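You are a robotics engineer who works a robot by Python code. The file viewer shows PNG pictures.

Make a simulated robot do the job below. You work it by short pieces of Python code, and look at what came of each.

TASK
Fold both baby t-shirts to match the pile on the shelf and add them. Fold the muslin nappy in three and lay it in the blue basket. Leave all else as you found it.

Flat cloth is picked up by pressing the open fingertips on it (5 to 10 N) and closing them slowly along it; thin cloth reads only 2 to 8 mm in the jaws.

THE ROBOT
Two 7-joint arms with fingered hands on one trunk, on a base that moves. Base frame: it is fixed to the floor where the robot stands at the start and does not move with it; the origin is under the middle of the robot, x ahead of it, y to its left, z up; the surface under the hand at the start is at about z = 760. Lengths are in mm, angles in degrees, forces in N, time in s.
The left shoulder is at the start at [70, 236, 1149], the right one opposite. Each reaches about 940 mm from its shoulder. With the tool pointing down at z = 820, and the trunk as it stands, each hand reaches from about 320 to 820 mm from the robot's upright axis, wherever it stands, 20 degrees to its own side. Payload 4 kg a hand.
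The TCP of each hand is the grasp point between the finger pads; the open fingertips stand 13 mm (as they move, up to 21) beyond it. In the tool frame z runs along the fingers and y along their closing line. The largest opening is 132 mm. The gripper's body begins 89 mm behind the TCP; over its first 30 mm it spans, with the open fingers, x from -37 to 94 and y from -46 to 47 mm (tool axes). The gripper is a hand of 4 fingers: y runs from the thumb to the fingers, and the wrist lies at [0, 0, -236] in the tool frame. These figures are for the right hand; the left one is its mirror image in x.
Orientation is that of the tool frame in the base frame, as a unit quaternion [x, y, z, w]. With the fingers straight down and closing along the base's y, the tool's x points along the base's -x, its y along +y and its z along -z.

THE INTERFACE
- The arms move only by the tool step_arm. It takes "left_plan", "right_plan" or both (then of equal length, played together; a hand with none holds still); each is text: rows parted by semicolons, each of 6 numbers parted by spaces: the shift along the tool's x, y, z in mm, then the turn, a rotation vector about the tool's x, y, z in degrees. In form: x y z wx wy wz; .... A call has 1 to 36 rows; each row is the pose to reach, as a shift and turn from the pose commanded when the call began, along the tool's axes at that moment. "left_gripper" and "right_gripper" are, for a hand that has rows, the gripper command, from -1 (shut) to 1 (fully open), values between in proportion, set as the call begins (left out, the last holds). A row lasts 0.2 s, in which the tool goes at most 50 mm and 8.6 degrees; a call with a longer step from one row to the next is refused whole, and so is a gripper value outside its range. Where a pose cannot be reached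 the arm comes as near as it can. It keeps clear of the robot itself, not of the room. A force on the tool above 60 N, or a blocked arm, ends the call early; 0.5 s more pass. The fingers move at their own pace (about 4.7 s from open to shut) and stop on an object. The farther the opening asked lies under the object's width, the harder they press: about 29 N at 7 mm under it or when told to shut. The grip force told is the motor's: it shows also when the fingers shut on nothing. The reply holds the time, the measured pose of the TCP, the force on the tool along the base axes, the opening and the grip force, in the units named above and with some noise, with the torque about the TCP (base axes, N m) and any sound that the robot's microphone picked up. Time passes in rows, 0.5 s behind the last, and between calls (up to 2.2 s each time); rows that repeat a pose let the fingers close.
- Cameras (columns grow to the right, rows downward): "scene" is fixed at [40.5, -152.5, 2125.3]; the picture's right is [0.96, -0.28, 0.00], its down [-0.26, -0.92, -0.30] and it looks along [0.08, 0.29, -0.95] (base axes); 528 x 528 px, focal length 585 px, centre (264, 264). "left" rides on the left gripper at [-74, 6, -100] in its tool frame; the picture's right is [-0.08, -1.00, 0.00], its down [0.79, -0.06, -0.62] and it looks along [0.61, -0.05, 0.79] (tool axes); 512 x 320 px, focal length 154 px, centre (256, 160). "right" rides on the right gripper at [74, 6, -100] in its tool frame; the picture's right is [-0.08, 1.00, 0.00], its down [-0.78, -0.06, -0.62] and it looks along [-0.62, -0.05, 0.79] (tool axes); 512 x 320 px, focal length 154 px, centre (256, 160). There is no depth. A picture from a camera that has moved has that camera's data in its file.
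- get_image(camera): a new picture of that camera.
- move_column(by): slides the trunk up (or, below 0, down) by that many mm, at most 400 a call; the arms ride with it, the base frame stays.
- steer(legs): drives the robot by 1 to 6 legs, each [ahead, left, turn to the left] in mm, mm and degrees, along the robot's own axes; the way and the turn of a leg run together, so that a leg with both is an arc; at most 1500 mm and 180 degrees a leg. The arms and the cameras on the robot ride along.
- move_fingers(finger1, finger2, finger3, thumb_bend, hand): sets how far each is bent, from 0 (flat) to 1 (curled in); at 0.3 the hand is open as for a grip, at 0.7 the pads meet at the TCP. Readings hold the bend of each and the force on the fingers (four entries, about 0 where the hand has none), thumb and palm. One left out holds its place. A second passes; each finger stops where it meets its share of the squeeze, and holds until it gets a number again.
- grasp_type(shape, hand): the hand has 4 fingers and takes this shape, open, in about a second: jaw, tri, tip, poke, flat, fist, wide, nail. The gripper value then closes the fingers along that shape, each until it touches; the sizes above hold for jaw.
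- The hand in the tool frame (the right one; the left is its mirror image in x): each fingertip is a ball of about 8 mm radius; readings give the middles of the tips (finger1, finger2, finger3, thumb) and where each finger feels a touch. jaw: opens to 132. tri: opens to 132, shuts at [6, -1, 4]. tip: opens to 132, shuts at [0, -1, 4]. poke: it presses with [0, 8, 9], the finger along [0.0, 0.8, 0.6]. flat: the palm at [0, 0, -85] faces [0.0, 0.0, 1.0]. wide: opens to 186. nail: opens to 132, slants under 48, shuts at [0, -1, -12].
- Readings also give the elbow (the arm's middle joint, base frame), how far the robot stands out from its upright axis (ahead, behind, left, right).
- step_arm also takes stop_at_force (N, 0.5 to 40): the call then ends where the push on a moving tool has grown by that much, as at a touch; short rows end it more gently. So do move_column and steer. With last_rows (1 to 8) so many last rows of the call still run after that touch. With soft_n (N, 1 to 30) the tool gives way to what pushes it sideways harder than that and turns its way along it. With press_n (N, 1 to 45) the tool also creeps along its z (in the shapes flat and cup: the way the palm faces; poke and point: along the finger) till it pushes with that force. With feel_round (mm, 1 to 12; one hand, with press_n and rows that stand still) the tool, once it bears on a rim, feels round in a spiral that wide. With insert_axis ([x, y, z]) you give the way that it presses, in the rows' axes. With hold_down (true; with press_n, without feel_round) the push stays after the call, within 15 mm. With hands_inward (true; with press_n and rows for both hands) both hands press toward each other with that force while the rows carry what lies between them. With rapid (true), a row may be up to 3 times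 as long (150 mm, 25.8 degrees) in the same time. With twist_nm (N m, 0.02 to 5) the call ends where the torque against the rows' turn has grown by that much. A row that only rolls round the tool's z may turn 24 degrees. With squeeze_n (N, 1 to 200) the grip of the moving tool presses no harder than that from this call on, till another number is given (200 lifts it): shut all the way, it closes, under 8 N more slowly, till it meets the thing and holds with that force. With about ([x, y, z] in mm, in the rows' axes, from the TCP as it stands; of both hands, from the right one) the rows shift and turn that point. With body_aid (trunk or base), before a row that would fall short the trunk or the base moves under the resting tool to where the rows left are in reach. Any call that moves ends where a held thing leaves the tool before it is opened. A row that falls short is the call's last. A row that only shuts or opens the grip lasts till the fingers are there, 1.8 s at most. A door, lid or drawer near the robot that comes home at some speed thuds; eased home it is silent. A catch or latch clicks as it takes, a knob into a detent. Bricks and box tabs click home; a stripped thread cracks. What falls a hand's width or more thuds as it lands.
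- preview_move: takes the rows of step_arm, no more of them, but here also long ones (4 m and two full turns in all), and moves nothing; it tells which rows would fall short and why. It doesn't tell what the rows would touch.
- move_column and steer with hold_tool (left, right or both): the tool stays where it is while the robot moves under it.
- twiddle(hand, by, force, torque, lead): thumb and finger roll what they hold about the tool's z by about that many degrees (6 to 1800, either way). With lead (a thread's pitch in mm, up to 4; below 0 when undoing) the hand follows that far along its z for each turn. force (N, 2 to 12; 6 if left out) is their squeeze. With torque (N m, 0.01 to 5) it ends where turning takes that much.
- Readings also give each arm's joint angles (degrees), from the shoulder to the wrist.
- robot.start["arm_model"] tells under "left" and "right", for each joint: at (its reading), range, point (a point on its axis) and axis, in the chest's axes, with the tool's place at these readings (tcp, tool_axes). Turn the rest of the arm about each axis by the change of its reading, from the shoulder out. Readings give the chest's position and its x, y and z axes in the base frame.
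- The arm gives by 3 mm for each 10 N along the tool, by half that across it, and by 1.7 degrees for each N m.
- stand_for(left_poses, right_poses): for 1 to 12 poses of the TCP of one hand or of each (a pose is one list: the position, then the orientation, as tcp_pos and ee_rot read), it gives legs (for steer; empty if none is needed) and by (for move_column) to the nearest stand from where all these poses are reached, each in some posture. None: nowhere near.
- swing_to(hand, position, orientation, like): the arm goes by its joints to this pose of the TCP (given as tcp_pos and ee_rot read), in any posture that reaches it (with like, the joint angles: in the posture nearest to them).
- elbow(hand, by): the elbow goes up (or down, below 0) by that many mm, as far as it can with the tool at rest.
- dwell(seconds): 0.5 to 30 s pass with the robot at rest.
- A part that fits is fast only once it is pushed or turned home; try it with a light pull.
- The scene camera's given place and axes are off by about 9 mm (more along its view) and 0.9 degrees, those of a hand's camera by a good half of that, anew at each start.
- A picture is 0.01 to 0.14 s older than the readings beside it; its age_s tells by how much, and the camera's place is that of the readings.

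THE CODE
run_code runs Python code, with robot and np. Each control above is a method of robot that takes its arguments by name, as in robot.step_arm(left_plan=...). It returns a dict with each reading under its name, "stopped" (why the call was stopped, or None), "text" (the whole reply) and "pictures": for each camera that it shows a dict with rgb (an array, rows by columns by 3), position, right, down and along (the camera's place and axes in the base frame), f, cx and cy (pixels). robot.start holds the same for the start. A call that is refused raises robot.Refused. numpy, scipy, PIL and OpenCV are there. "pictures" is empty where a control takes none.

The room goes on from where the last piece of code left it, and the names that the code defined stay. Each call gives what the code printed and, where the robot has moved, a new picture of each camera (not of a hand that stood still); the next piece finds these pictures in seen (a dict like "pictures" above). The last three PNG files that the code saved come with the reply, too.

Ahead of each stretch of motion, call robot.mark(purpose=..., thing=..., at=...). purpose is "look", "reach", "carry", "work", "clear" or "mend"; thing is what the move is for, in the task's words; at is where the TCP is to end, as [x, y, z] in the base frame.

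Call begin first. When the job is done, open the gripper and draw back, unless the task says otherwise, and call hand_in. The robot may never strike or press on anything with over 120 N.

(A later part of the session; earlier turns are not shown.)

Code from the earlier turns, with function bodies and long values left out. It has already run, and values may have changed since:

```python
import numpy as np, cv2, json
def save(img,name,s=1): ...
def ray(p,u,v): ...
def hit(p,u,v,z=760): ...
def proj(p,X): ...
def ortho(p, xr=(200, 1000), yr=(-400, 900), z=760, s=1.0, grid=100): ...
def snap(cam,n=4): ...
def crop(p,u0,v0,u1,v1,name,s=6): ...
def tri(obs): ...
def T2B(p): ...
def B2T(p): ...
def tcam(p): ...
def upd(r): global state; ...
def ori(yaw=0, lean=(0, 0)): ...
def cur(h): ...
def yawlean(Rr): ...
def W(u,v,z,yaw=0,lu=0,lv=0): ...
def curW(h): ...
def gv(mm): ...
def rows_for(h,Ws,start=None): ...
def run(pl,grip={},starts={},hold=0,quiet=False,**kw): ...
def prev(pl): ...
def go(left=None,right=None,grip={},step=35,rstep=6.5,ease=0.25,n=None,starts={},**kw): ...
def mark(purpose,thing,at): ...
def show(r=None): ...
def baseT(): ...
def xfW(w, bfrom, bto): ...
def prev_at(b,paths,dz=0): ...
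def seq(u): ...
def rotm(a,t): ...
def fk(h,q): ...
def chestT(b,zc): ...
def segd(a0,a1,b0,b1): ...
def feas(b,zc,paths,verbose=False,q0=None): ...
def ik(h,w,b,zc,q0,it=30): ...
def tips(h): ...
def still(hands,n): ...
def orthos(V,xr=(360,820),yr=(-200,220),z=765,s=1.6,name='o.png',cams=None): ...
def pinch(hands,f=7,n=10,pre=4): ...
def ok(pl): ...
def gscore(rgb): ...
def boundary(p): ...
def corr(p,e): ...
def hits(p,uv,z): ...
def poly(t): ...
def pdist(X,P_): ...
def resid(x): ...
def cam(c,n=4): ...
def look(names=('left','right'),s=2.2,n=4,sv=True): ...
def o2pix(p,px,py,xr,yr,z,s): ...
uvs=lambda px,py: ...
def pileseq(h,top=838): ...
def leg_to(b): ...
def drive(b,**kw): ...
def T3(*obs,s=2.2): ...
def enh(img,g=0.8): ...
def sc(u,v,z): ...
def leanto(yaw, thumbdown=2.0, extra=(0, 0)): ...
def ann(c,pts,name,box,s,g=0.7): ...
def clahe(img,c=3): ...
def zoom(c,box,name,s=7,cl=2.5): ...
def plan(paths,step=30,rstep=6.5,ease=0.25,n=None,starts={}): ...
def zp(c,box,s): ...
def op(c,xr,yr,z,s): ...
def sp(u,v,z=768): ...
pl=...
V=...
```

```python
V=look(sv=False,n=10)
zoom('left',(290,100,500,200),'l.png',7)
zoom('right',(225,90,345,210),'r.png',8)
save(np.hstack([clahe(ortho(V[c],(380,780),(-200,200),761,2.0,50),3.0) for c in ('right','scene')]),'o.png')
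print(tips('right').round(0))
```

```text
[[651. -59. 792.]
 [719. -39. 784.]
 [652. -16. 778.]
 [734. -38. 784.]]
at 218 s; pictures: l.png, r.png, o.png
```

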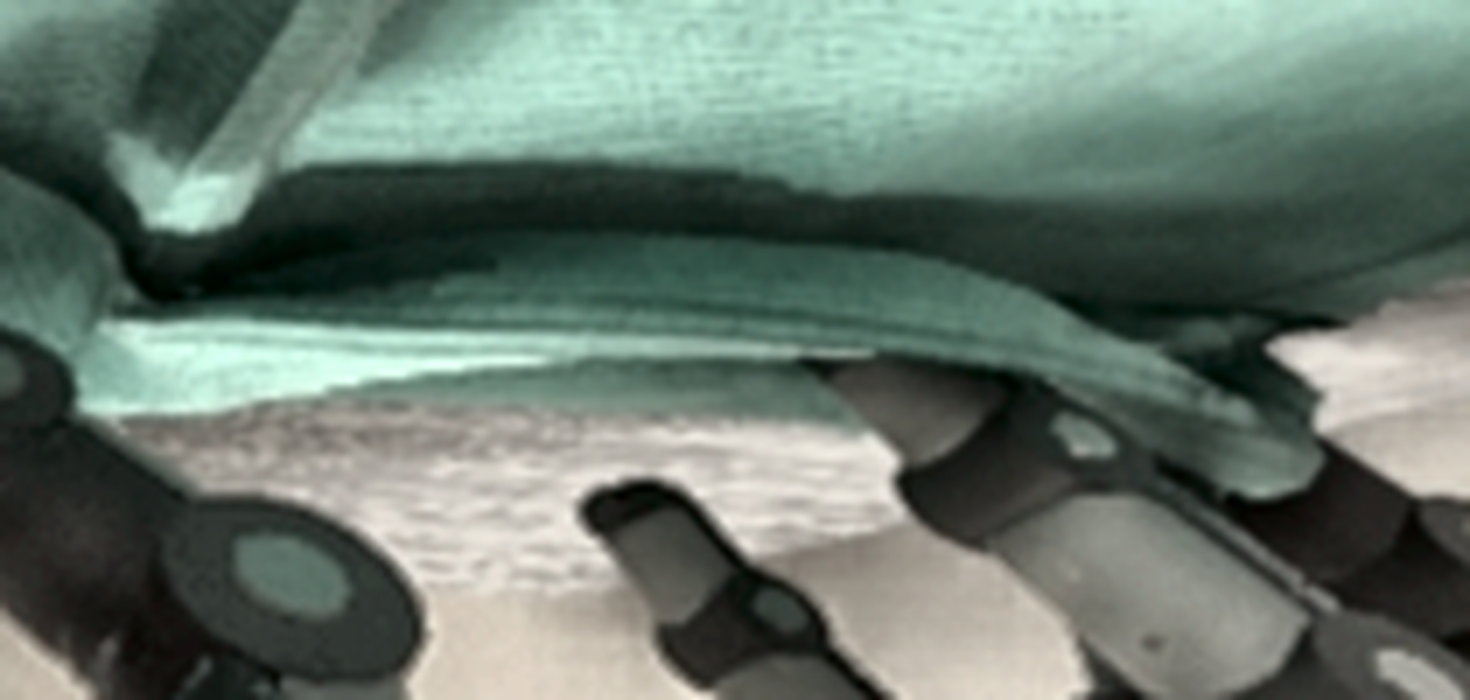

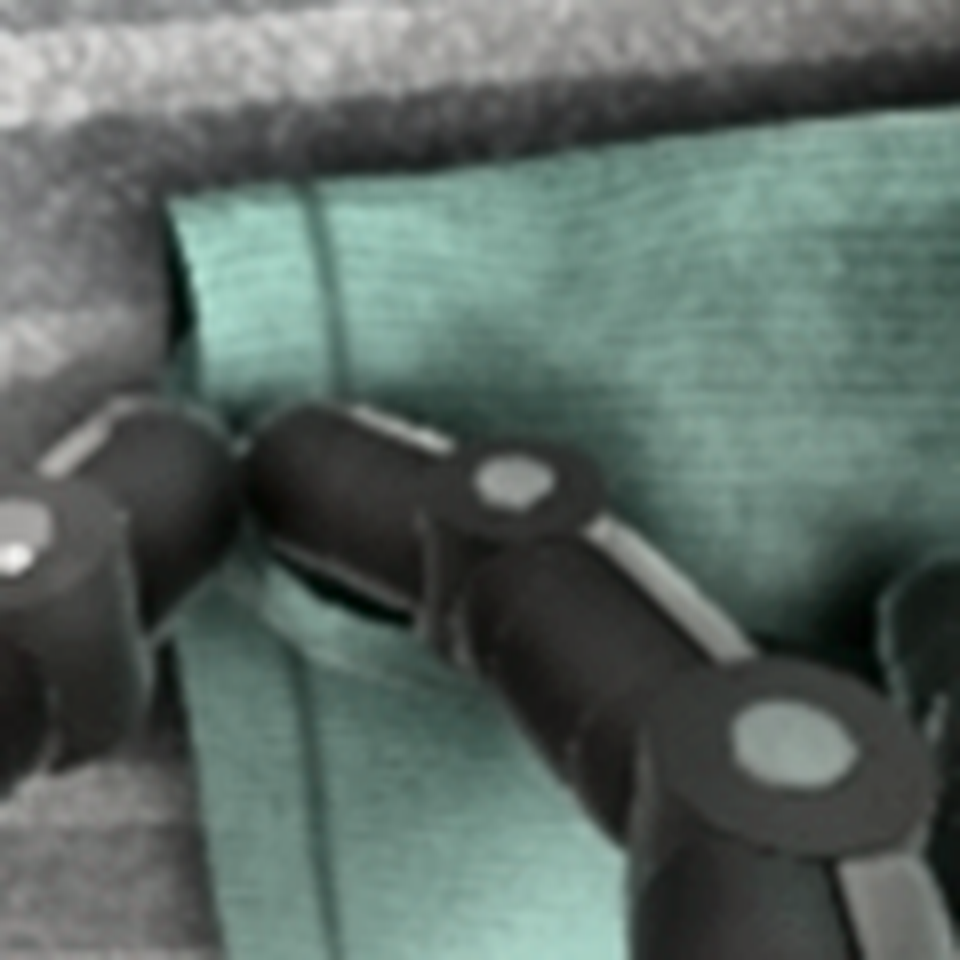

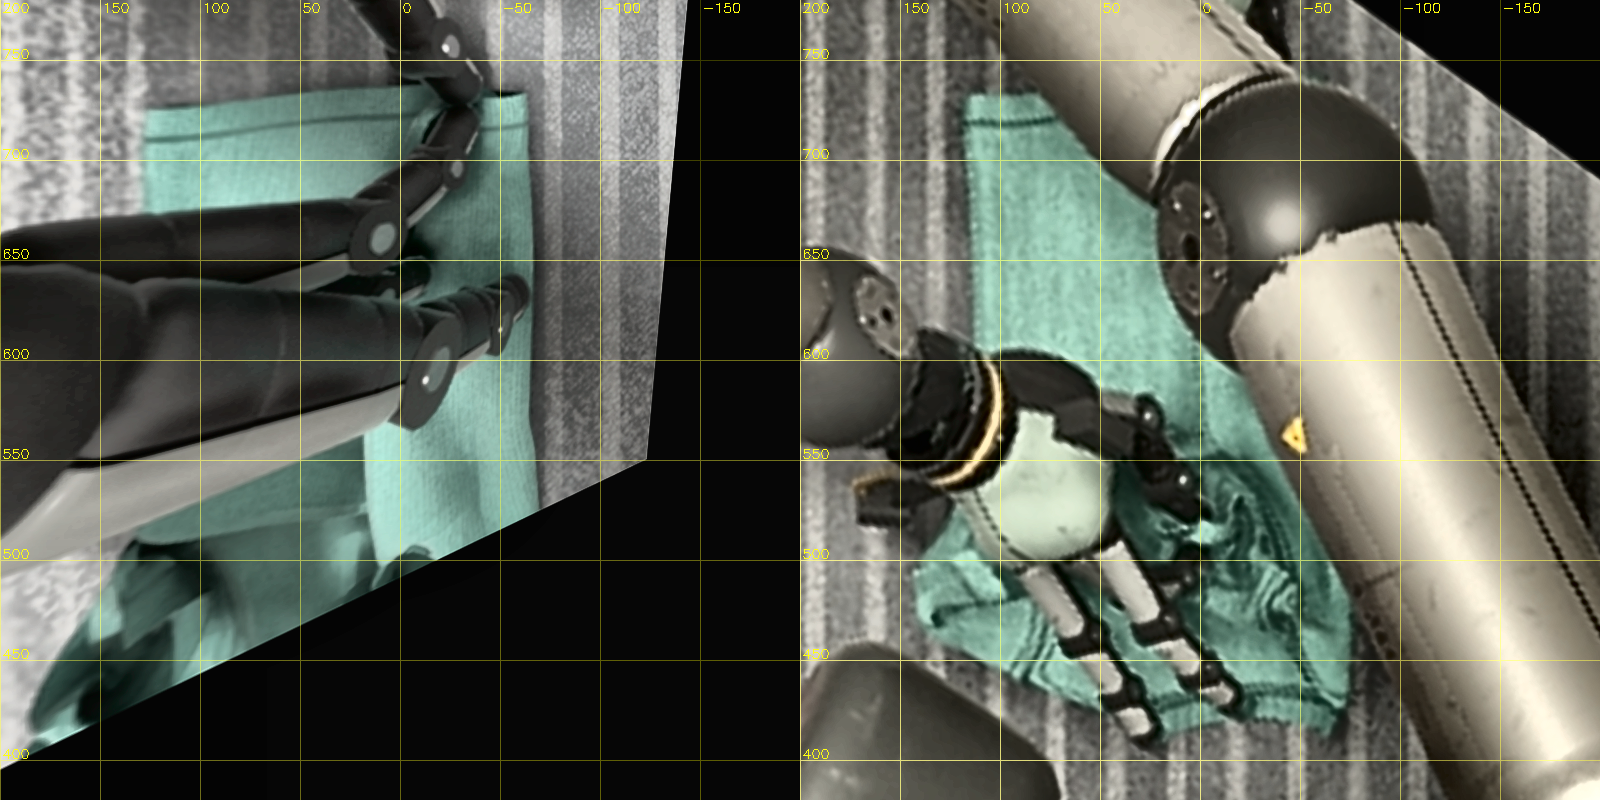

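```python
pl=plan({'left':[W(499,-35,845,90,0,22),W(499,-100,862,90,0,12),W(498,-165,828,90,0,6),W(497,-178,803,90,0,6)],
         'right':[W(728,-58,812,90,0,8),W(728,-90,820,90,0,0),W(727,-122,803,90,0,-4),W(727,-132,790,90,0,-4)]},step=24)
if ok(pl):
    mark('mend','green t-shirt right side fold',(497,-178,803))
    run(pl)
    V=look(['left','right'])
    orthos(V,(380,780),(-220,150),765,1.6,'o.png')
```

```text
t 222.0 stopped None base [79.0, 15.6, 12.4]
  left [ 497.5 -177.3  803.1   90.2   -0.1    6.1] F [0.6 0.4 0.5] w 0.0 gf 28.9 elb [ 474.  119. 1231.] j [ 107.  -15. -113.   90.  -56.   14.   17.]
  right [ 726.3 -132.2  789.7   90.     0.3   -3.6] F [-0.3 -0.   0. ] w 0.0 gf 28.6 elb [ 494. -304. 1196.] j [ 101.   16. -121.   69.  -64.   22.  -35.]
["left joints allow a turn about the tool's z of: [80.0, -160.0]", "right joints allow a turn about the tool's z of: [220.0, -150.0]"]
at 222 s; pictures: scene, right, left, left.png, right.png, o.png
```

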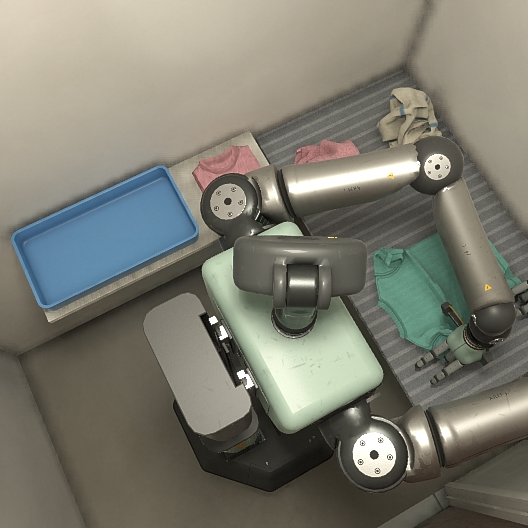

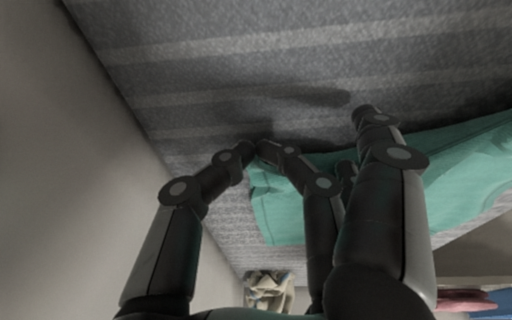

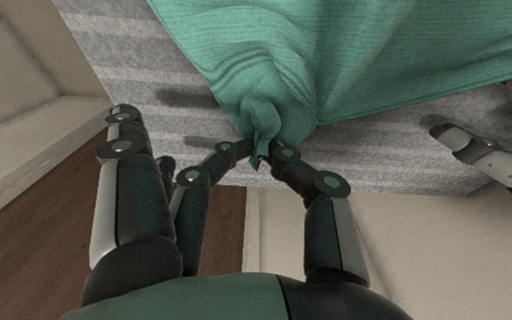

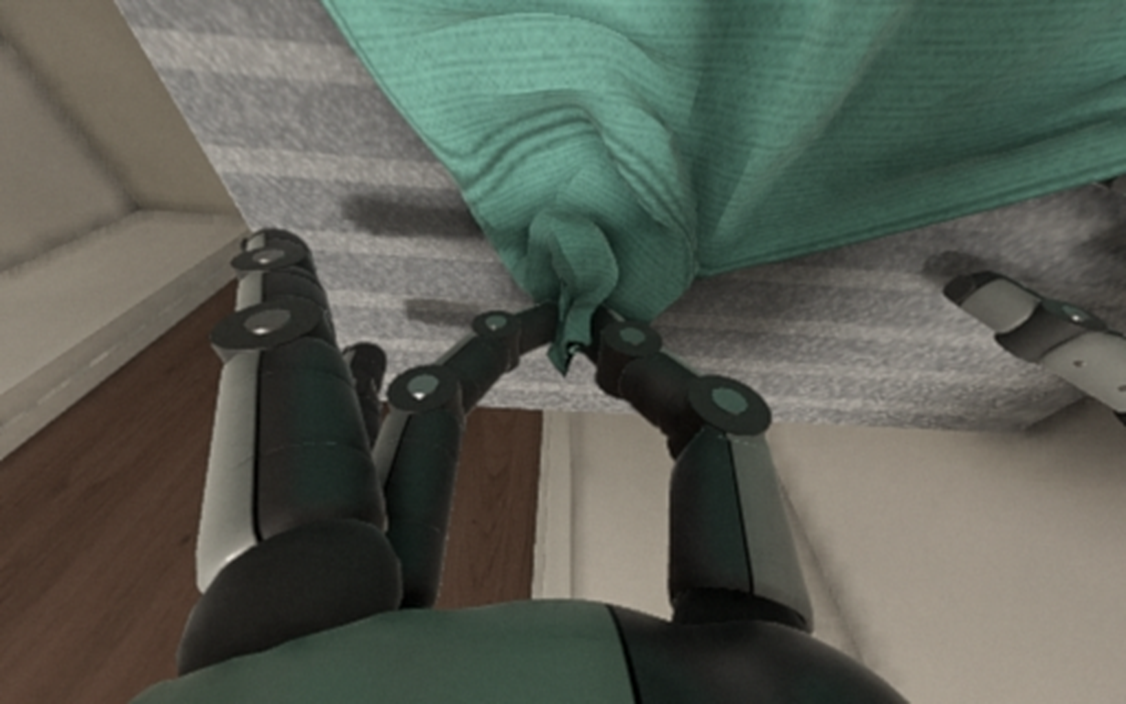

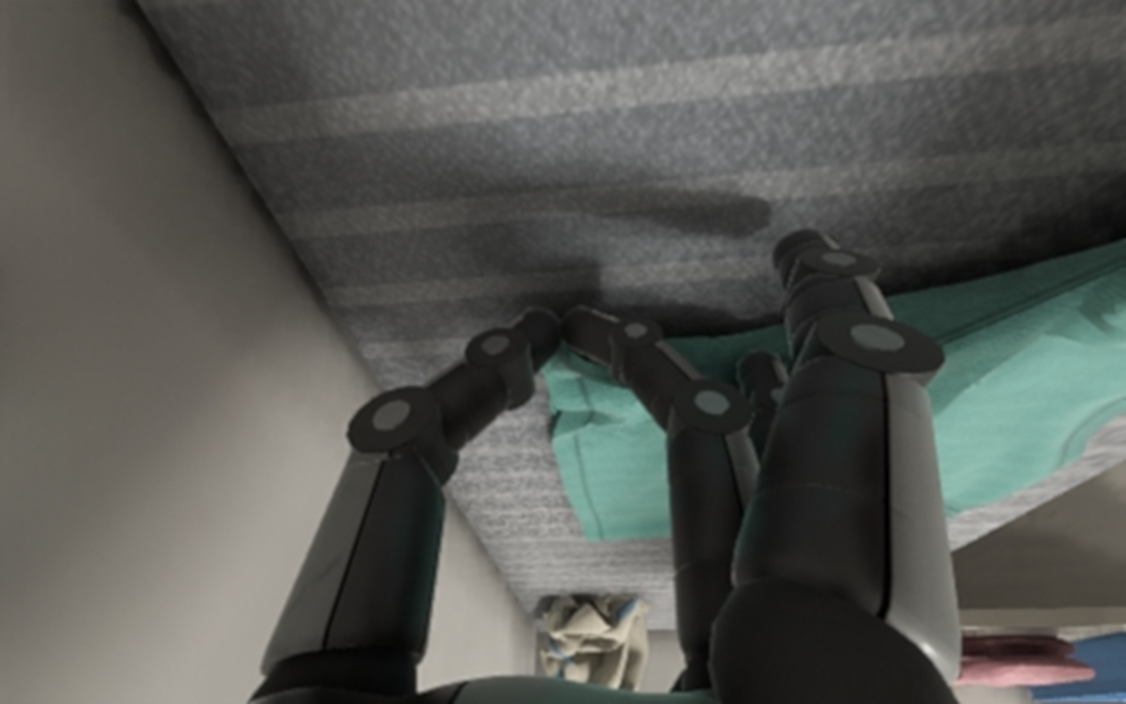

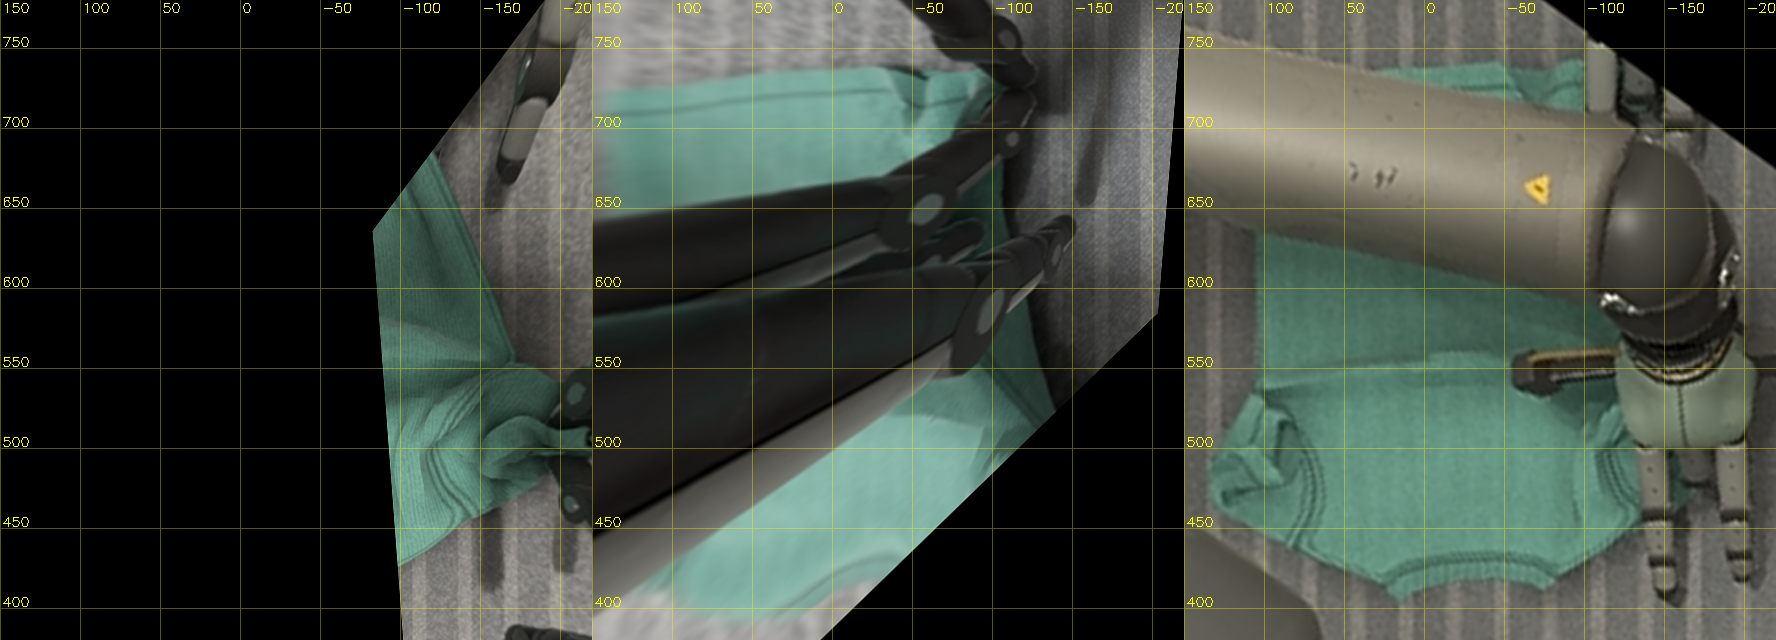

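```python
pl=plan({'left':[W(497,-156,832,90,0,8),W(497,-102,852,90,0,15),W(497,-48,814,90,0,25)],
         'right':[W(727,-119,807,90,0,-4),W(727,-96,817,90,0,-3),W(727,-79,811,90,0,-2)]},step=20)
if ok(pl):
    mark('work','green t-shirt right side fold',(497,-48,814))
    run(pl)
    V=look(['left','right'])
    orthos(V,(380,780),(-170,150),765,1.8,'o.png')
```

```text
t 225.4 stopped None base [79.0, 15.6, 12.4]
  left [497.3 -48.2 814.7  90.2   0.1  24.7] F [-0.8 -0.8  0. ] w 0.0 gf 28.5 elb [ 480.  343. 1212.] j [ 103.   23. -115.  120.  -42.   -1.    5.]
  right [727.7 -80.  811.5  89.7   0.3  -2. ] F [-0.2  0.5  0.1] w 0.0 gf 29.1 elb [ 499. -257. 1204.] j [ 102.    8. -120.   64.  -67.   24.  -32.]
["left joints allow a turn about the tool's z of: [190.0, -170.0]", "right joints allow a turn about the tool's z of: [210.0, -160.0]"]
at 225 s; pictures: scene, right, left, left.png, right.png, o.png
```

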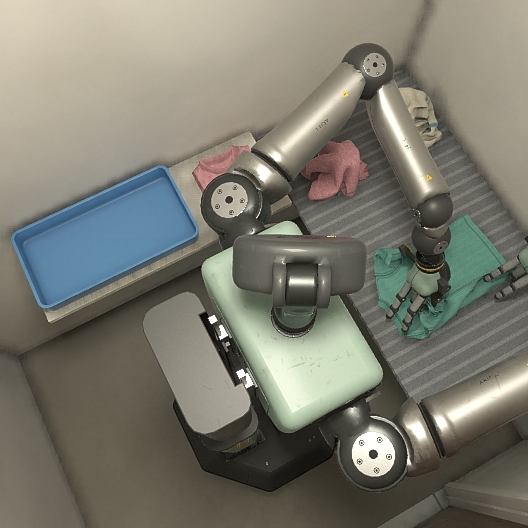

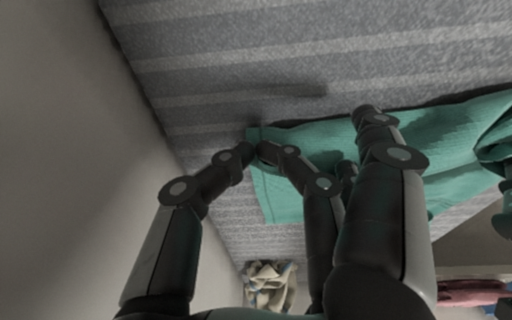

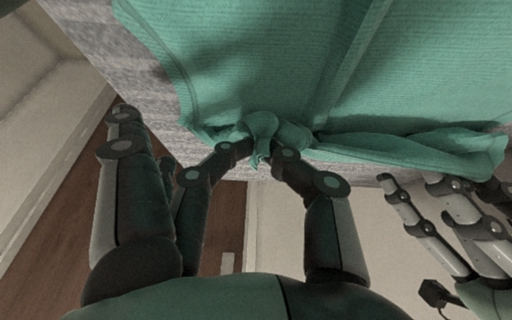

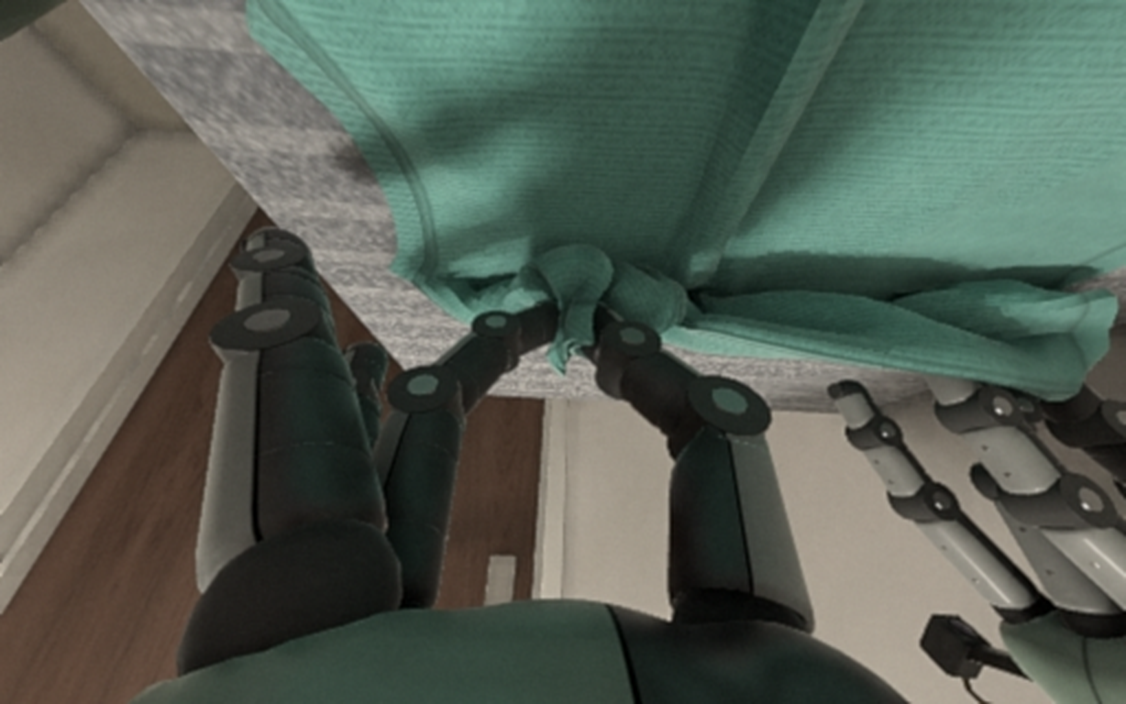

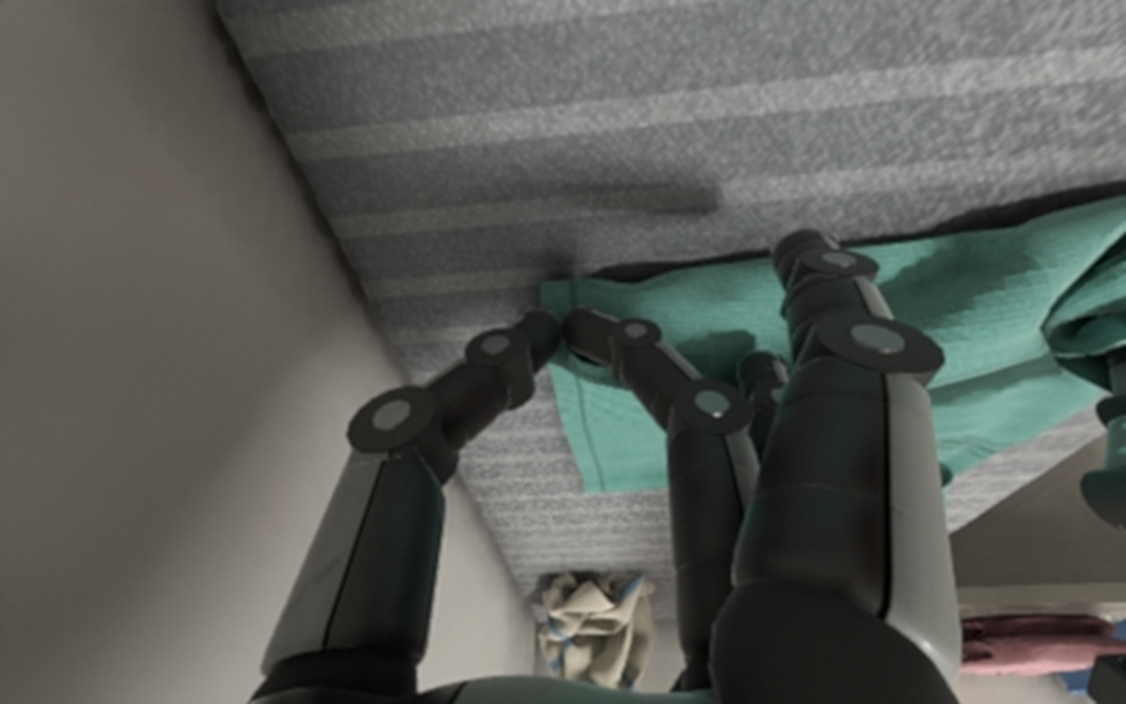

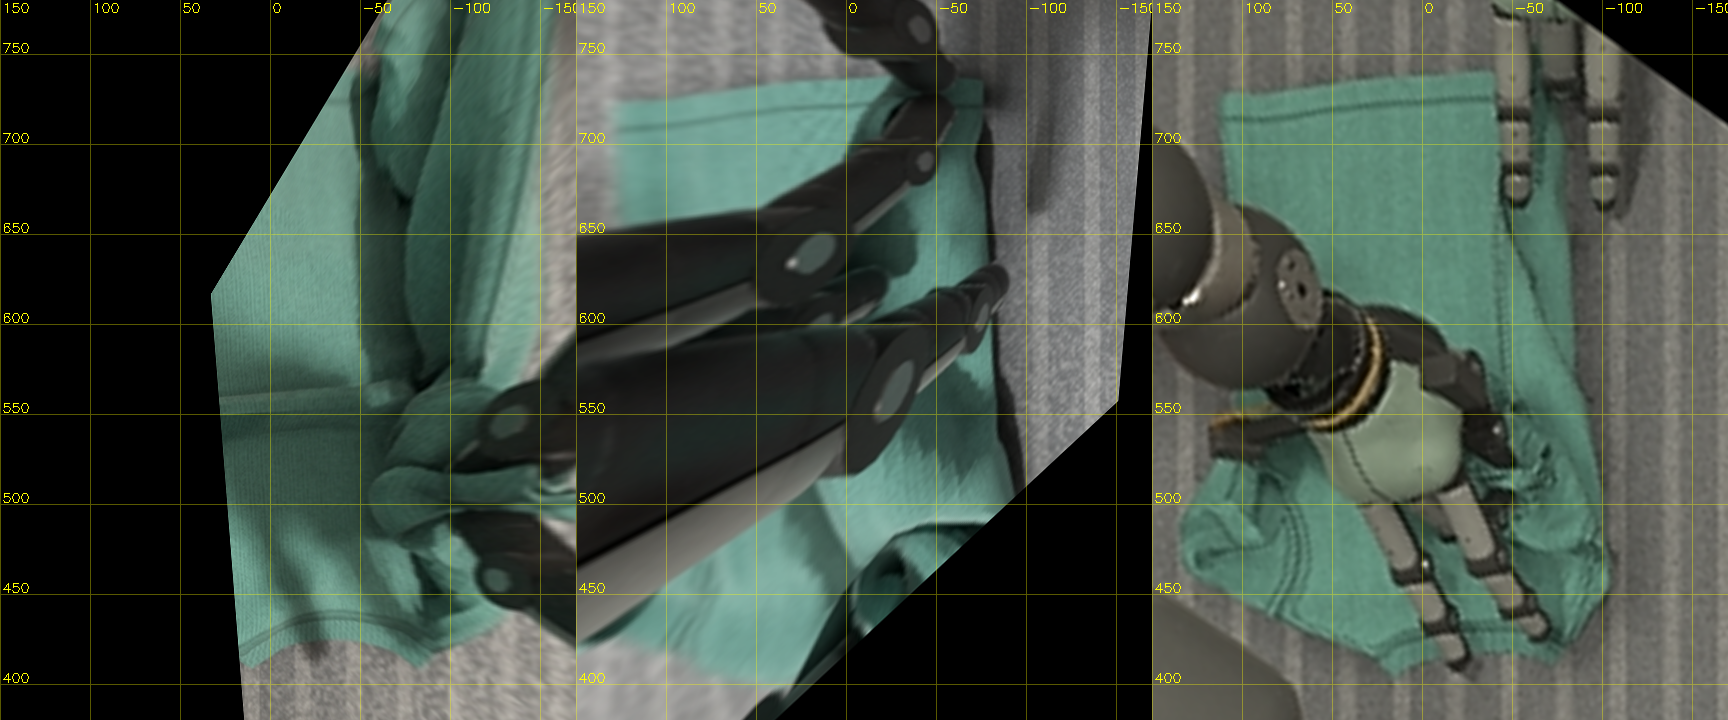

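```python
pl=plan({'left':[W(499,-18,805,90,0,22),W(500,20,806,90,0,14),W(498,55,840,90,0,4)],
         'right':[W(726,-52,804,90,0,-2),W(724,-15,803,90,0,-4),W(720,25,835,90,0,-8)]},step=16)
pl={h:np.vstack([[curW(h)]*2,p]) for h,p in pl.items()}
if ok(pl):
    mark('clear','green t-shirt right side fold',(498,55,840))
    run(pl,grip={'left':17,'right':17})
    V=look(['left','right'])
    orthos(V,(380,780),(-170,170),768,1.8,'o.png')
```

```text
t 229.1 stopped None base [79.0, 15.6, 12.4]
  left [497.6  55.5 839.2  89.7  -0.3   4.4] F [-0.5  0.  -0.1] w 16.3 gf 0.1 elb [ 464.  334. 1275.] j [ 115.   21. -117.  123.  -58.    9.    9.]
  right [719.6  25.7 835.6  90.1  -0.1  -7.9] F [0.3 0.4 0.1] w 19.0 gf 0.1 elb [ 499. -206. 1202.] j [ 101.   -0. -114.   59.  -67.   26.  -27.]
["left joints allow a turn about the tool's z of: [190.0, -160.0]", "right joints allow a turn about the tool's z of: [210.0, -170.0]"]
at 229 s; pictures: scene, right, left, left.png, right.png, o.png
```

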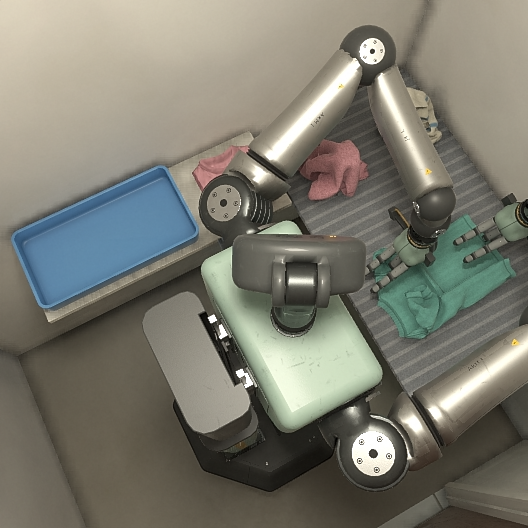

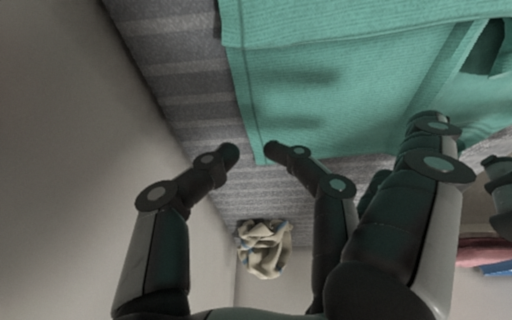

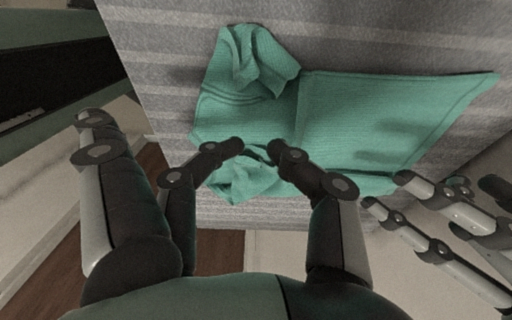

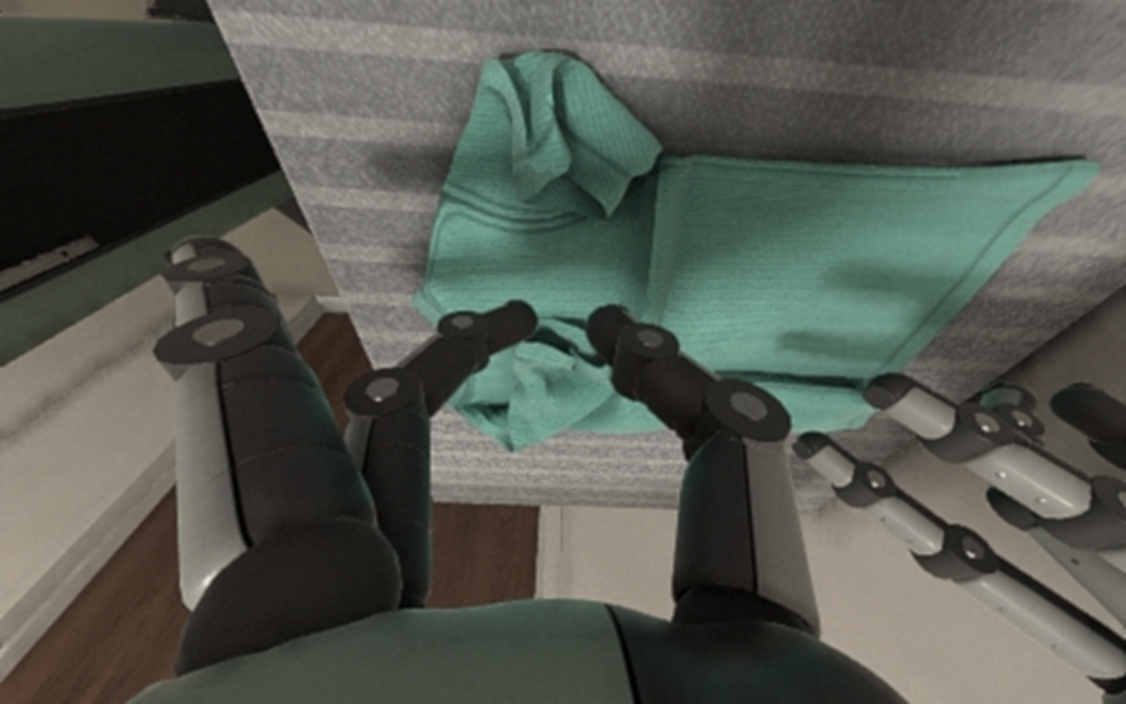

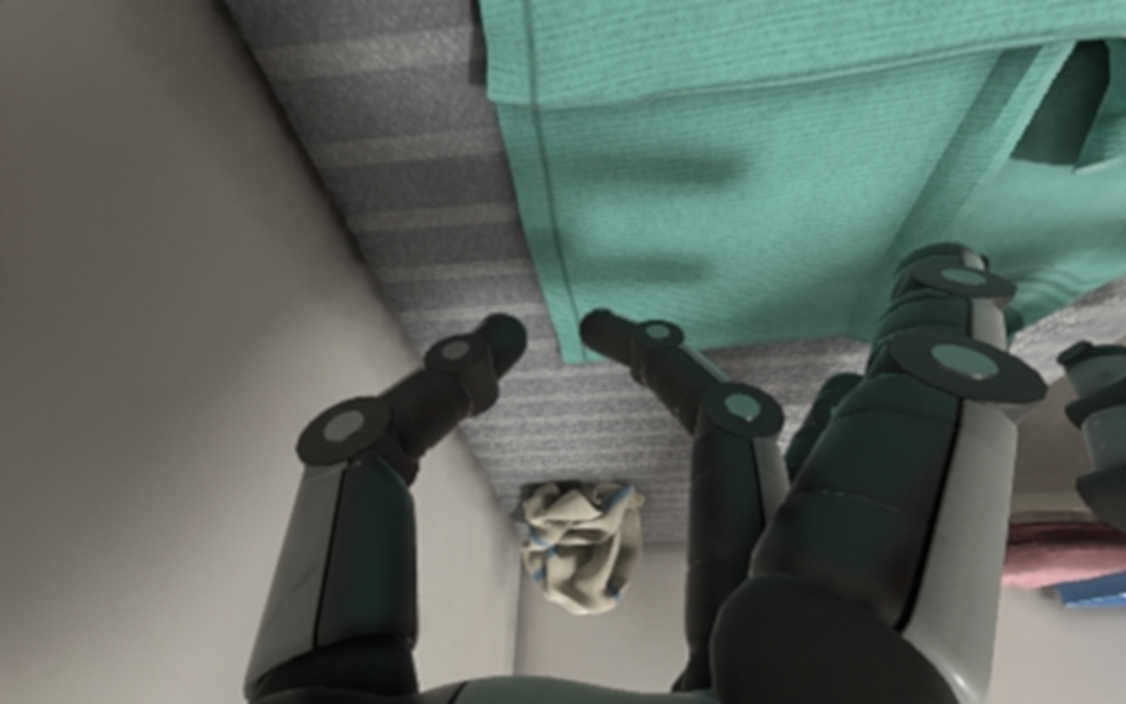

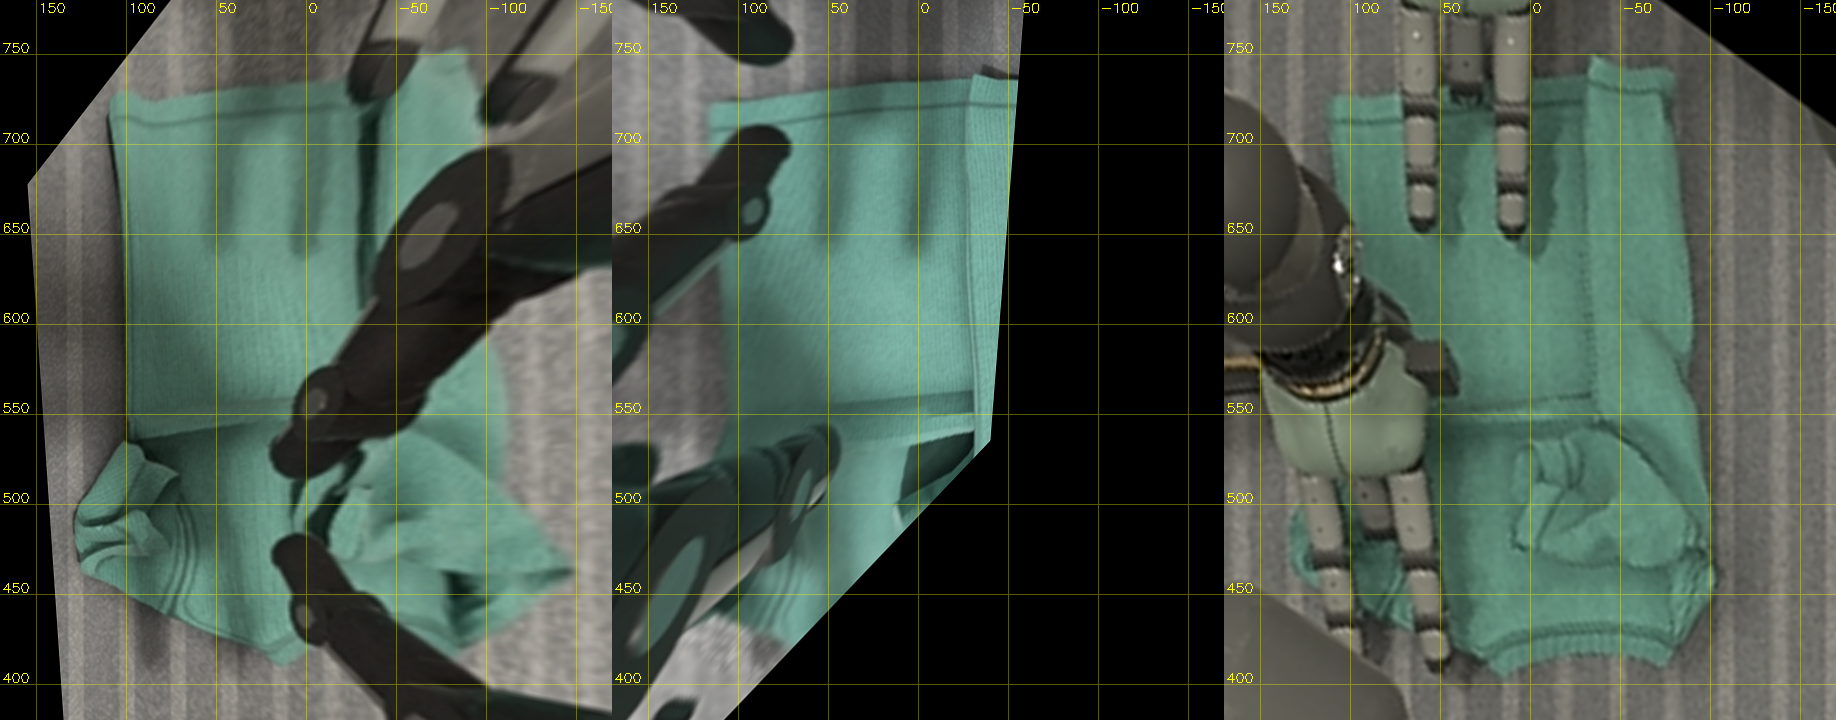

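```python
pl=plan({'left':[W(493,90,818,90,0,0)],'right':[W(700,103,803,90,4,-10)]},step=22)
if ok(pl):
    mark('reach','green t-shirt left cuff and hem corner',(493,90,818))
    run(pl,grip={'left':44,'right':33})
    Vp=V
    V=look(['left','right'])
    orthos(V,(380,780),(-50,200),766,2.0,'o.png',cams=['left','right'])
```

```text
t 231.5 stopped None base [79.0, 15.6, 12.4]
  left [492.7  90.3 818.2  90.1   0.2   0.1] F [-0.3 -0.1  0.4] w 42.9 gf 0.1 elb [ 466.  337. 1271.] j [ 114.   21. -121.  124.  -60.    7.    8.]
  right [699.7 102.6 802.4  89.9   3.7 -10.1] F [ 0.4  0.4 -0.1] w 34.4 gf 0.1 elb [ 488. -132. 1168.] j [  96.  -13. -117.   44.  -66.   32.  -27.]
["left joints allow a turn about the tool's z of: [180.0, -160.0]", "right joints allow a turn about the tool's z of: [220.0, -180.0]"]
at 231 s; pictures: scene, right, left, left.png, right.png, o.png
```

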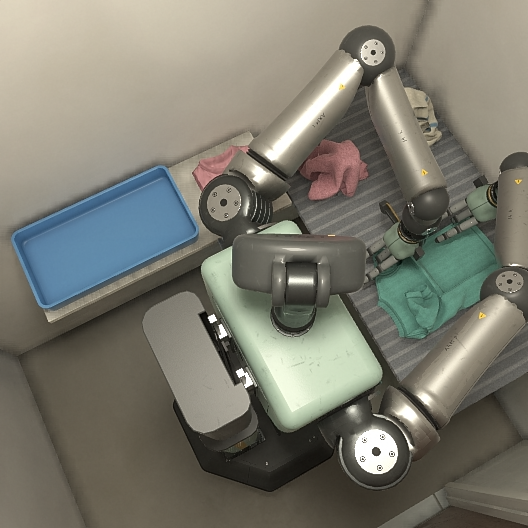

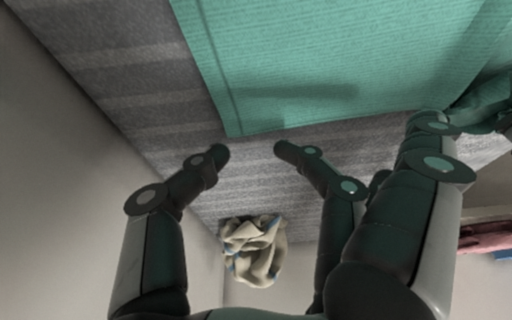

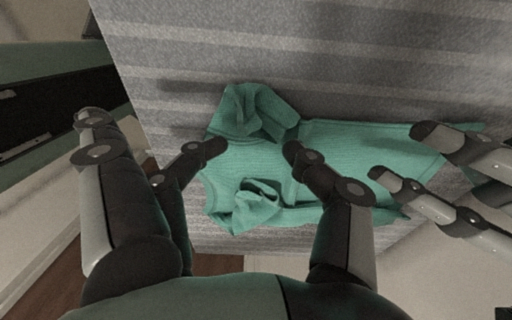

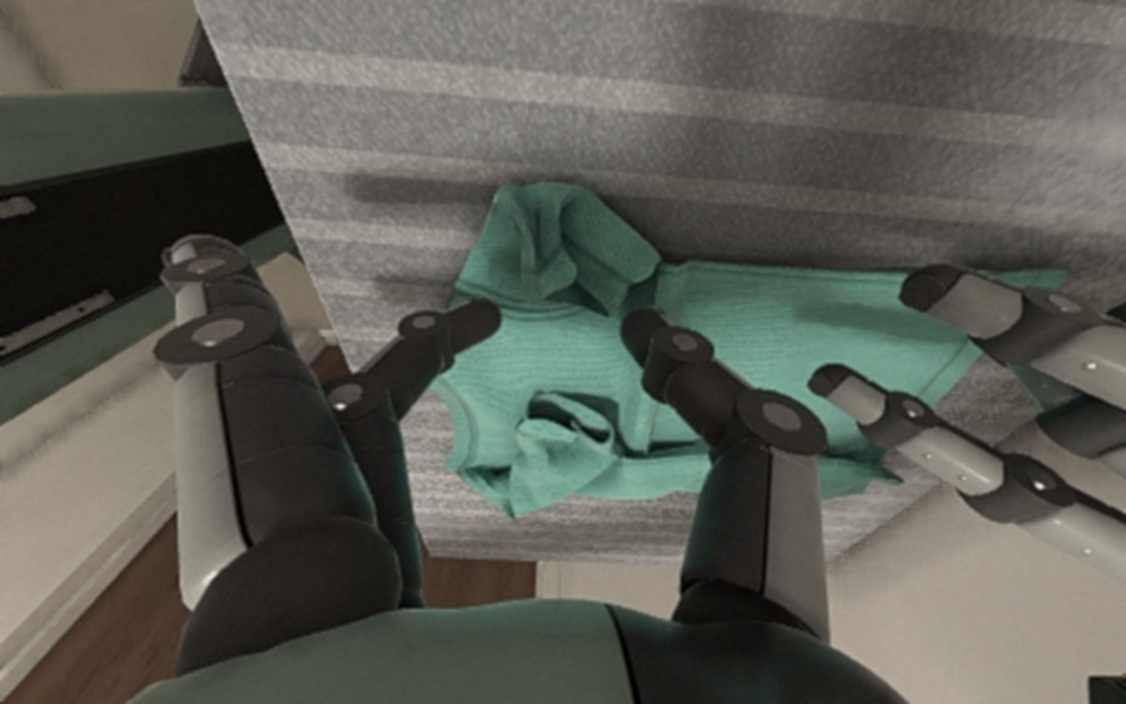

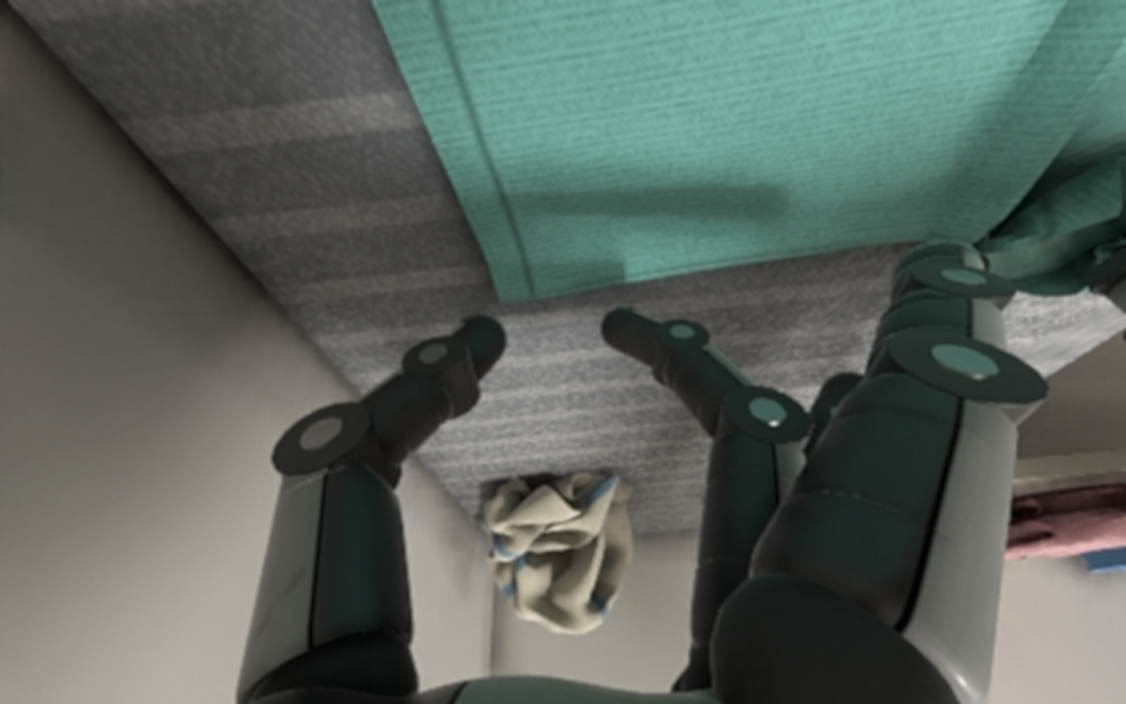

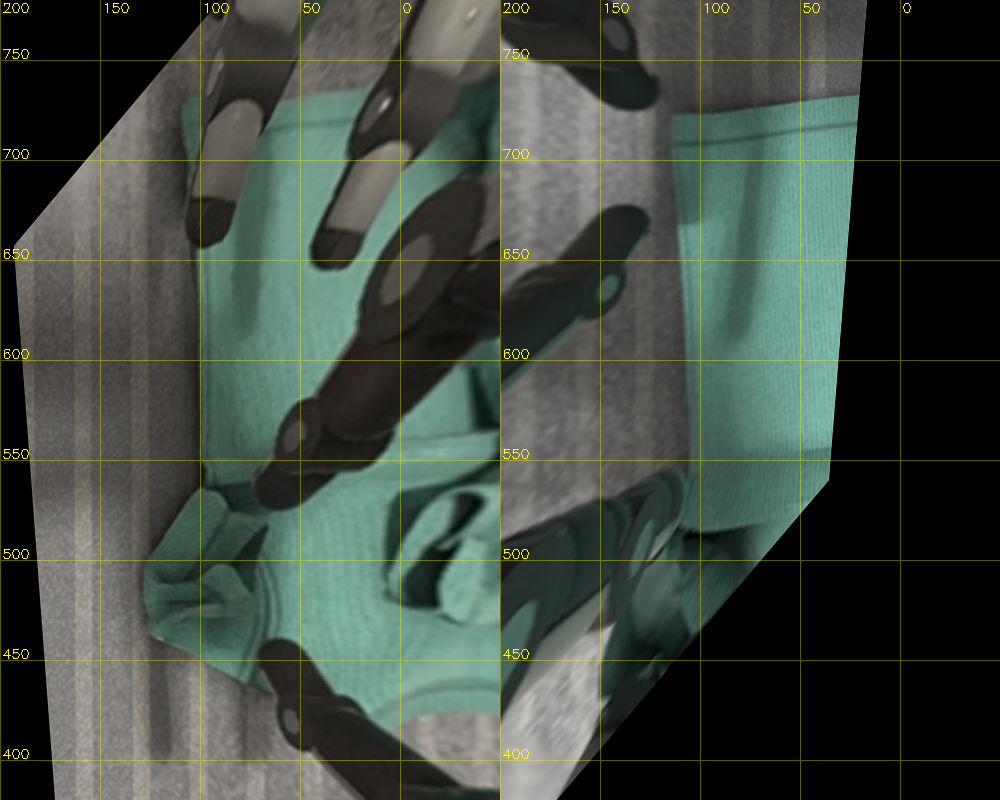

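```python
a=lambda x,y:(Vp['left'],x/2.2,y/2.2); b=lambda x,y:(V['left'],x/2.2,y/2.2)
print(tri([a(527,198),b(533,303)]),tri([a(608,216),b(608,315)]),tri([a(570,162),b(577,272)]),tri([a(633,180),b(628,288)]))
print('right sleeve peak',tri([a(511,450),b(516,517)]))
```

```text
(array([478.8,  83.3, 786.8]), [0.2, 0.2]) (array([514.1,  75.9, 780.3]), [0.3, 0.3]) (array([496.4,  96.5, 780.5]), [0.6, 0.6]) (array([521. ,  92. , 782.7]), [1.1, 1.1])
right sleeve peak (array([469.2, -90.4, 799.9]), [1.7, 1.7])
at 231 s; pictures: none, as the robot has not moved
```

```python
pl=plan({'left':[W(490,90,781,90,0,0)],'right':[W(698,105,779,90,4,-10)]},step=12)
run(pl,quiet=True)
r=pinch(['right'],f=7,n=8,pre=3)
r=upd(robot.step_arm(**still(['left'],1),left_gripper=-1)); show(r)
V=look(sv=False)
zoom('left',(200,90,320,200),'l.png',7)
zoom('right',(200,100,320,200),'r.png',7)
```

```text
touch [('right', array([699.2, 106.1, 774.8]), 6.6)]
t 237.6 stopped None base [79.0, 15.6, 12.4]
  left [490.6  90.  781.1  90.1   0.1  -0.3] F [ 0.  -0.3 -0.1] w 42.9 gf 0.2 elb [ 477.  327. 1245.] j [ 110.   20. -124.  122.  -58.    2.    8.]
  right [699.3 106.8 774.1  90.    4.  -10.2] F [2.3 1.  6.5] w 0.0 gf 29.0 elb [ 485. -120. 1148.] j [  92.  -15. -119.   40.  -64.   32.  -28.]
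["right joints allow a turn about the tool's z of: [220.0, -170.0]"]
t 240.4 stopped None base [79.0, 15.6, 12.4]
  left [490.5  89.9 781.2  90.1   0.   -0.4] F [ 0.2 -0.5  0.2] w 0.0 gf 29.1 elb [ 477.  327. 1245.] j [ 110.   20. -124.  122.  -58.    2.    8.]
  right [699.2 106.9 774.1  90.    4.  -10.2] F [2.2 1.1 5.9] w 0.0 gf 28.9 elb [ 484. -121. 1148.] j [  92.  -15. -119.   40.  -64.   32.  -28.]
["left joints allow a turn about the tool's z of: [180.0, -170.0]"]
at 240 s; pictures: scene, right, left, l.png, r.png
```

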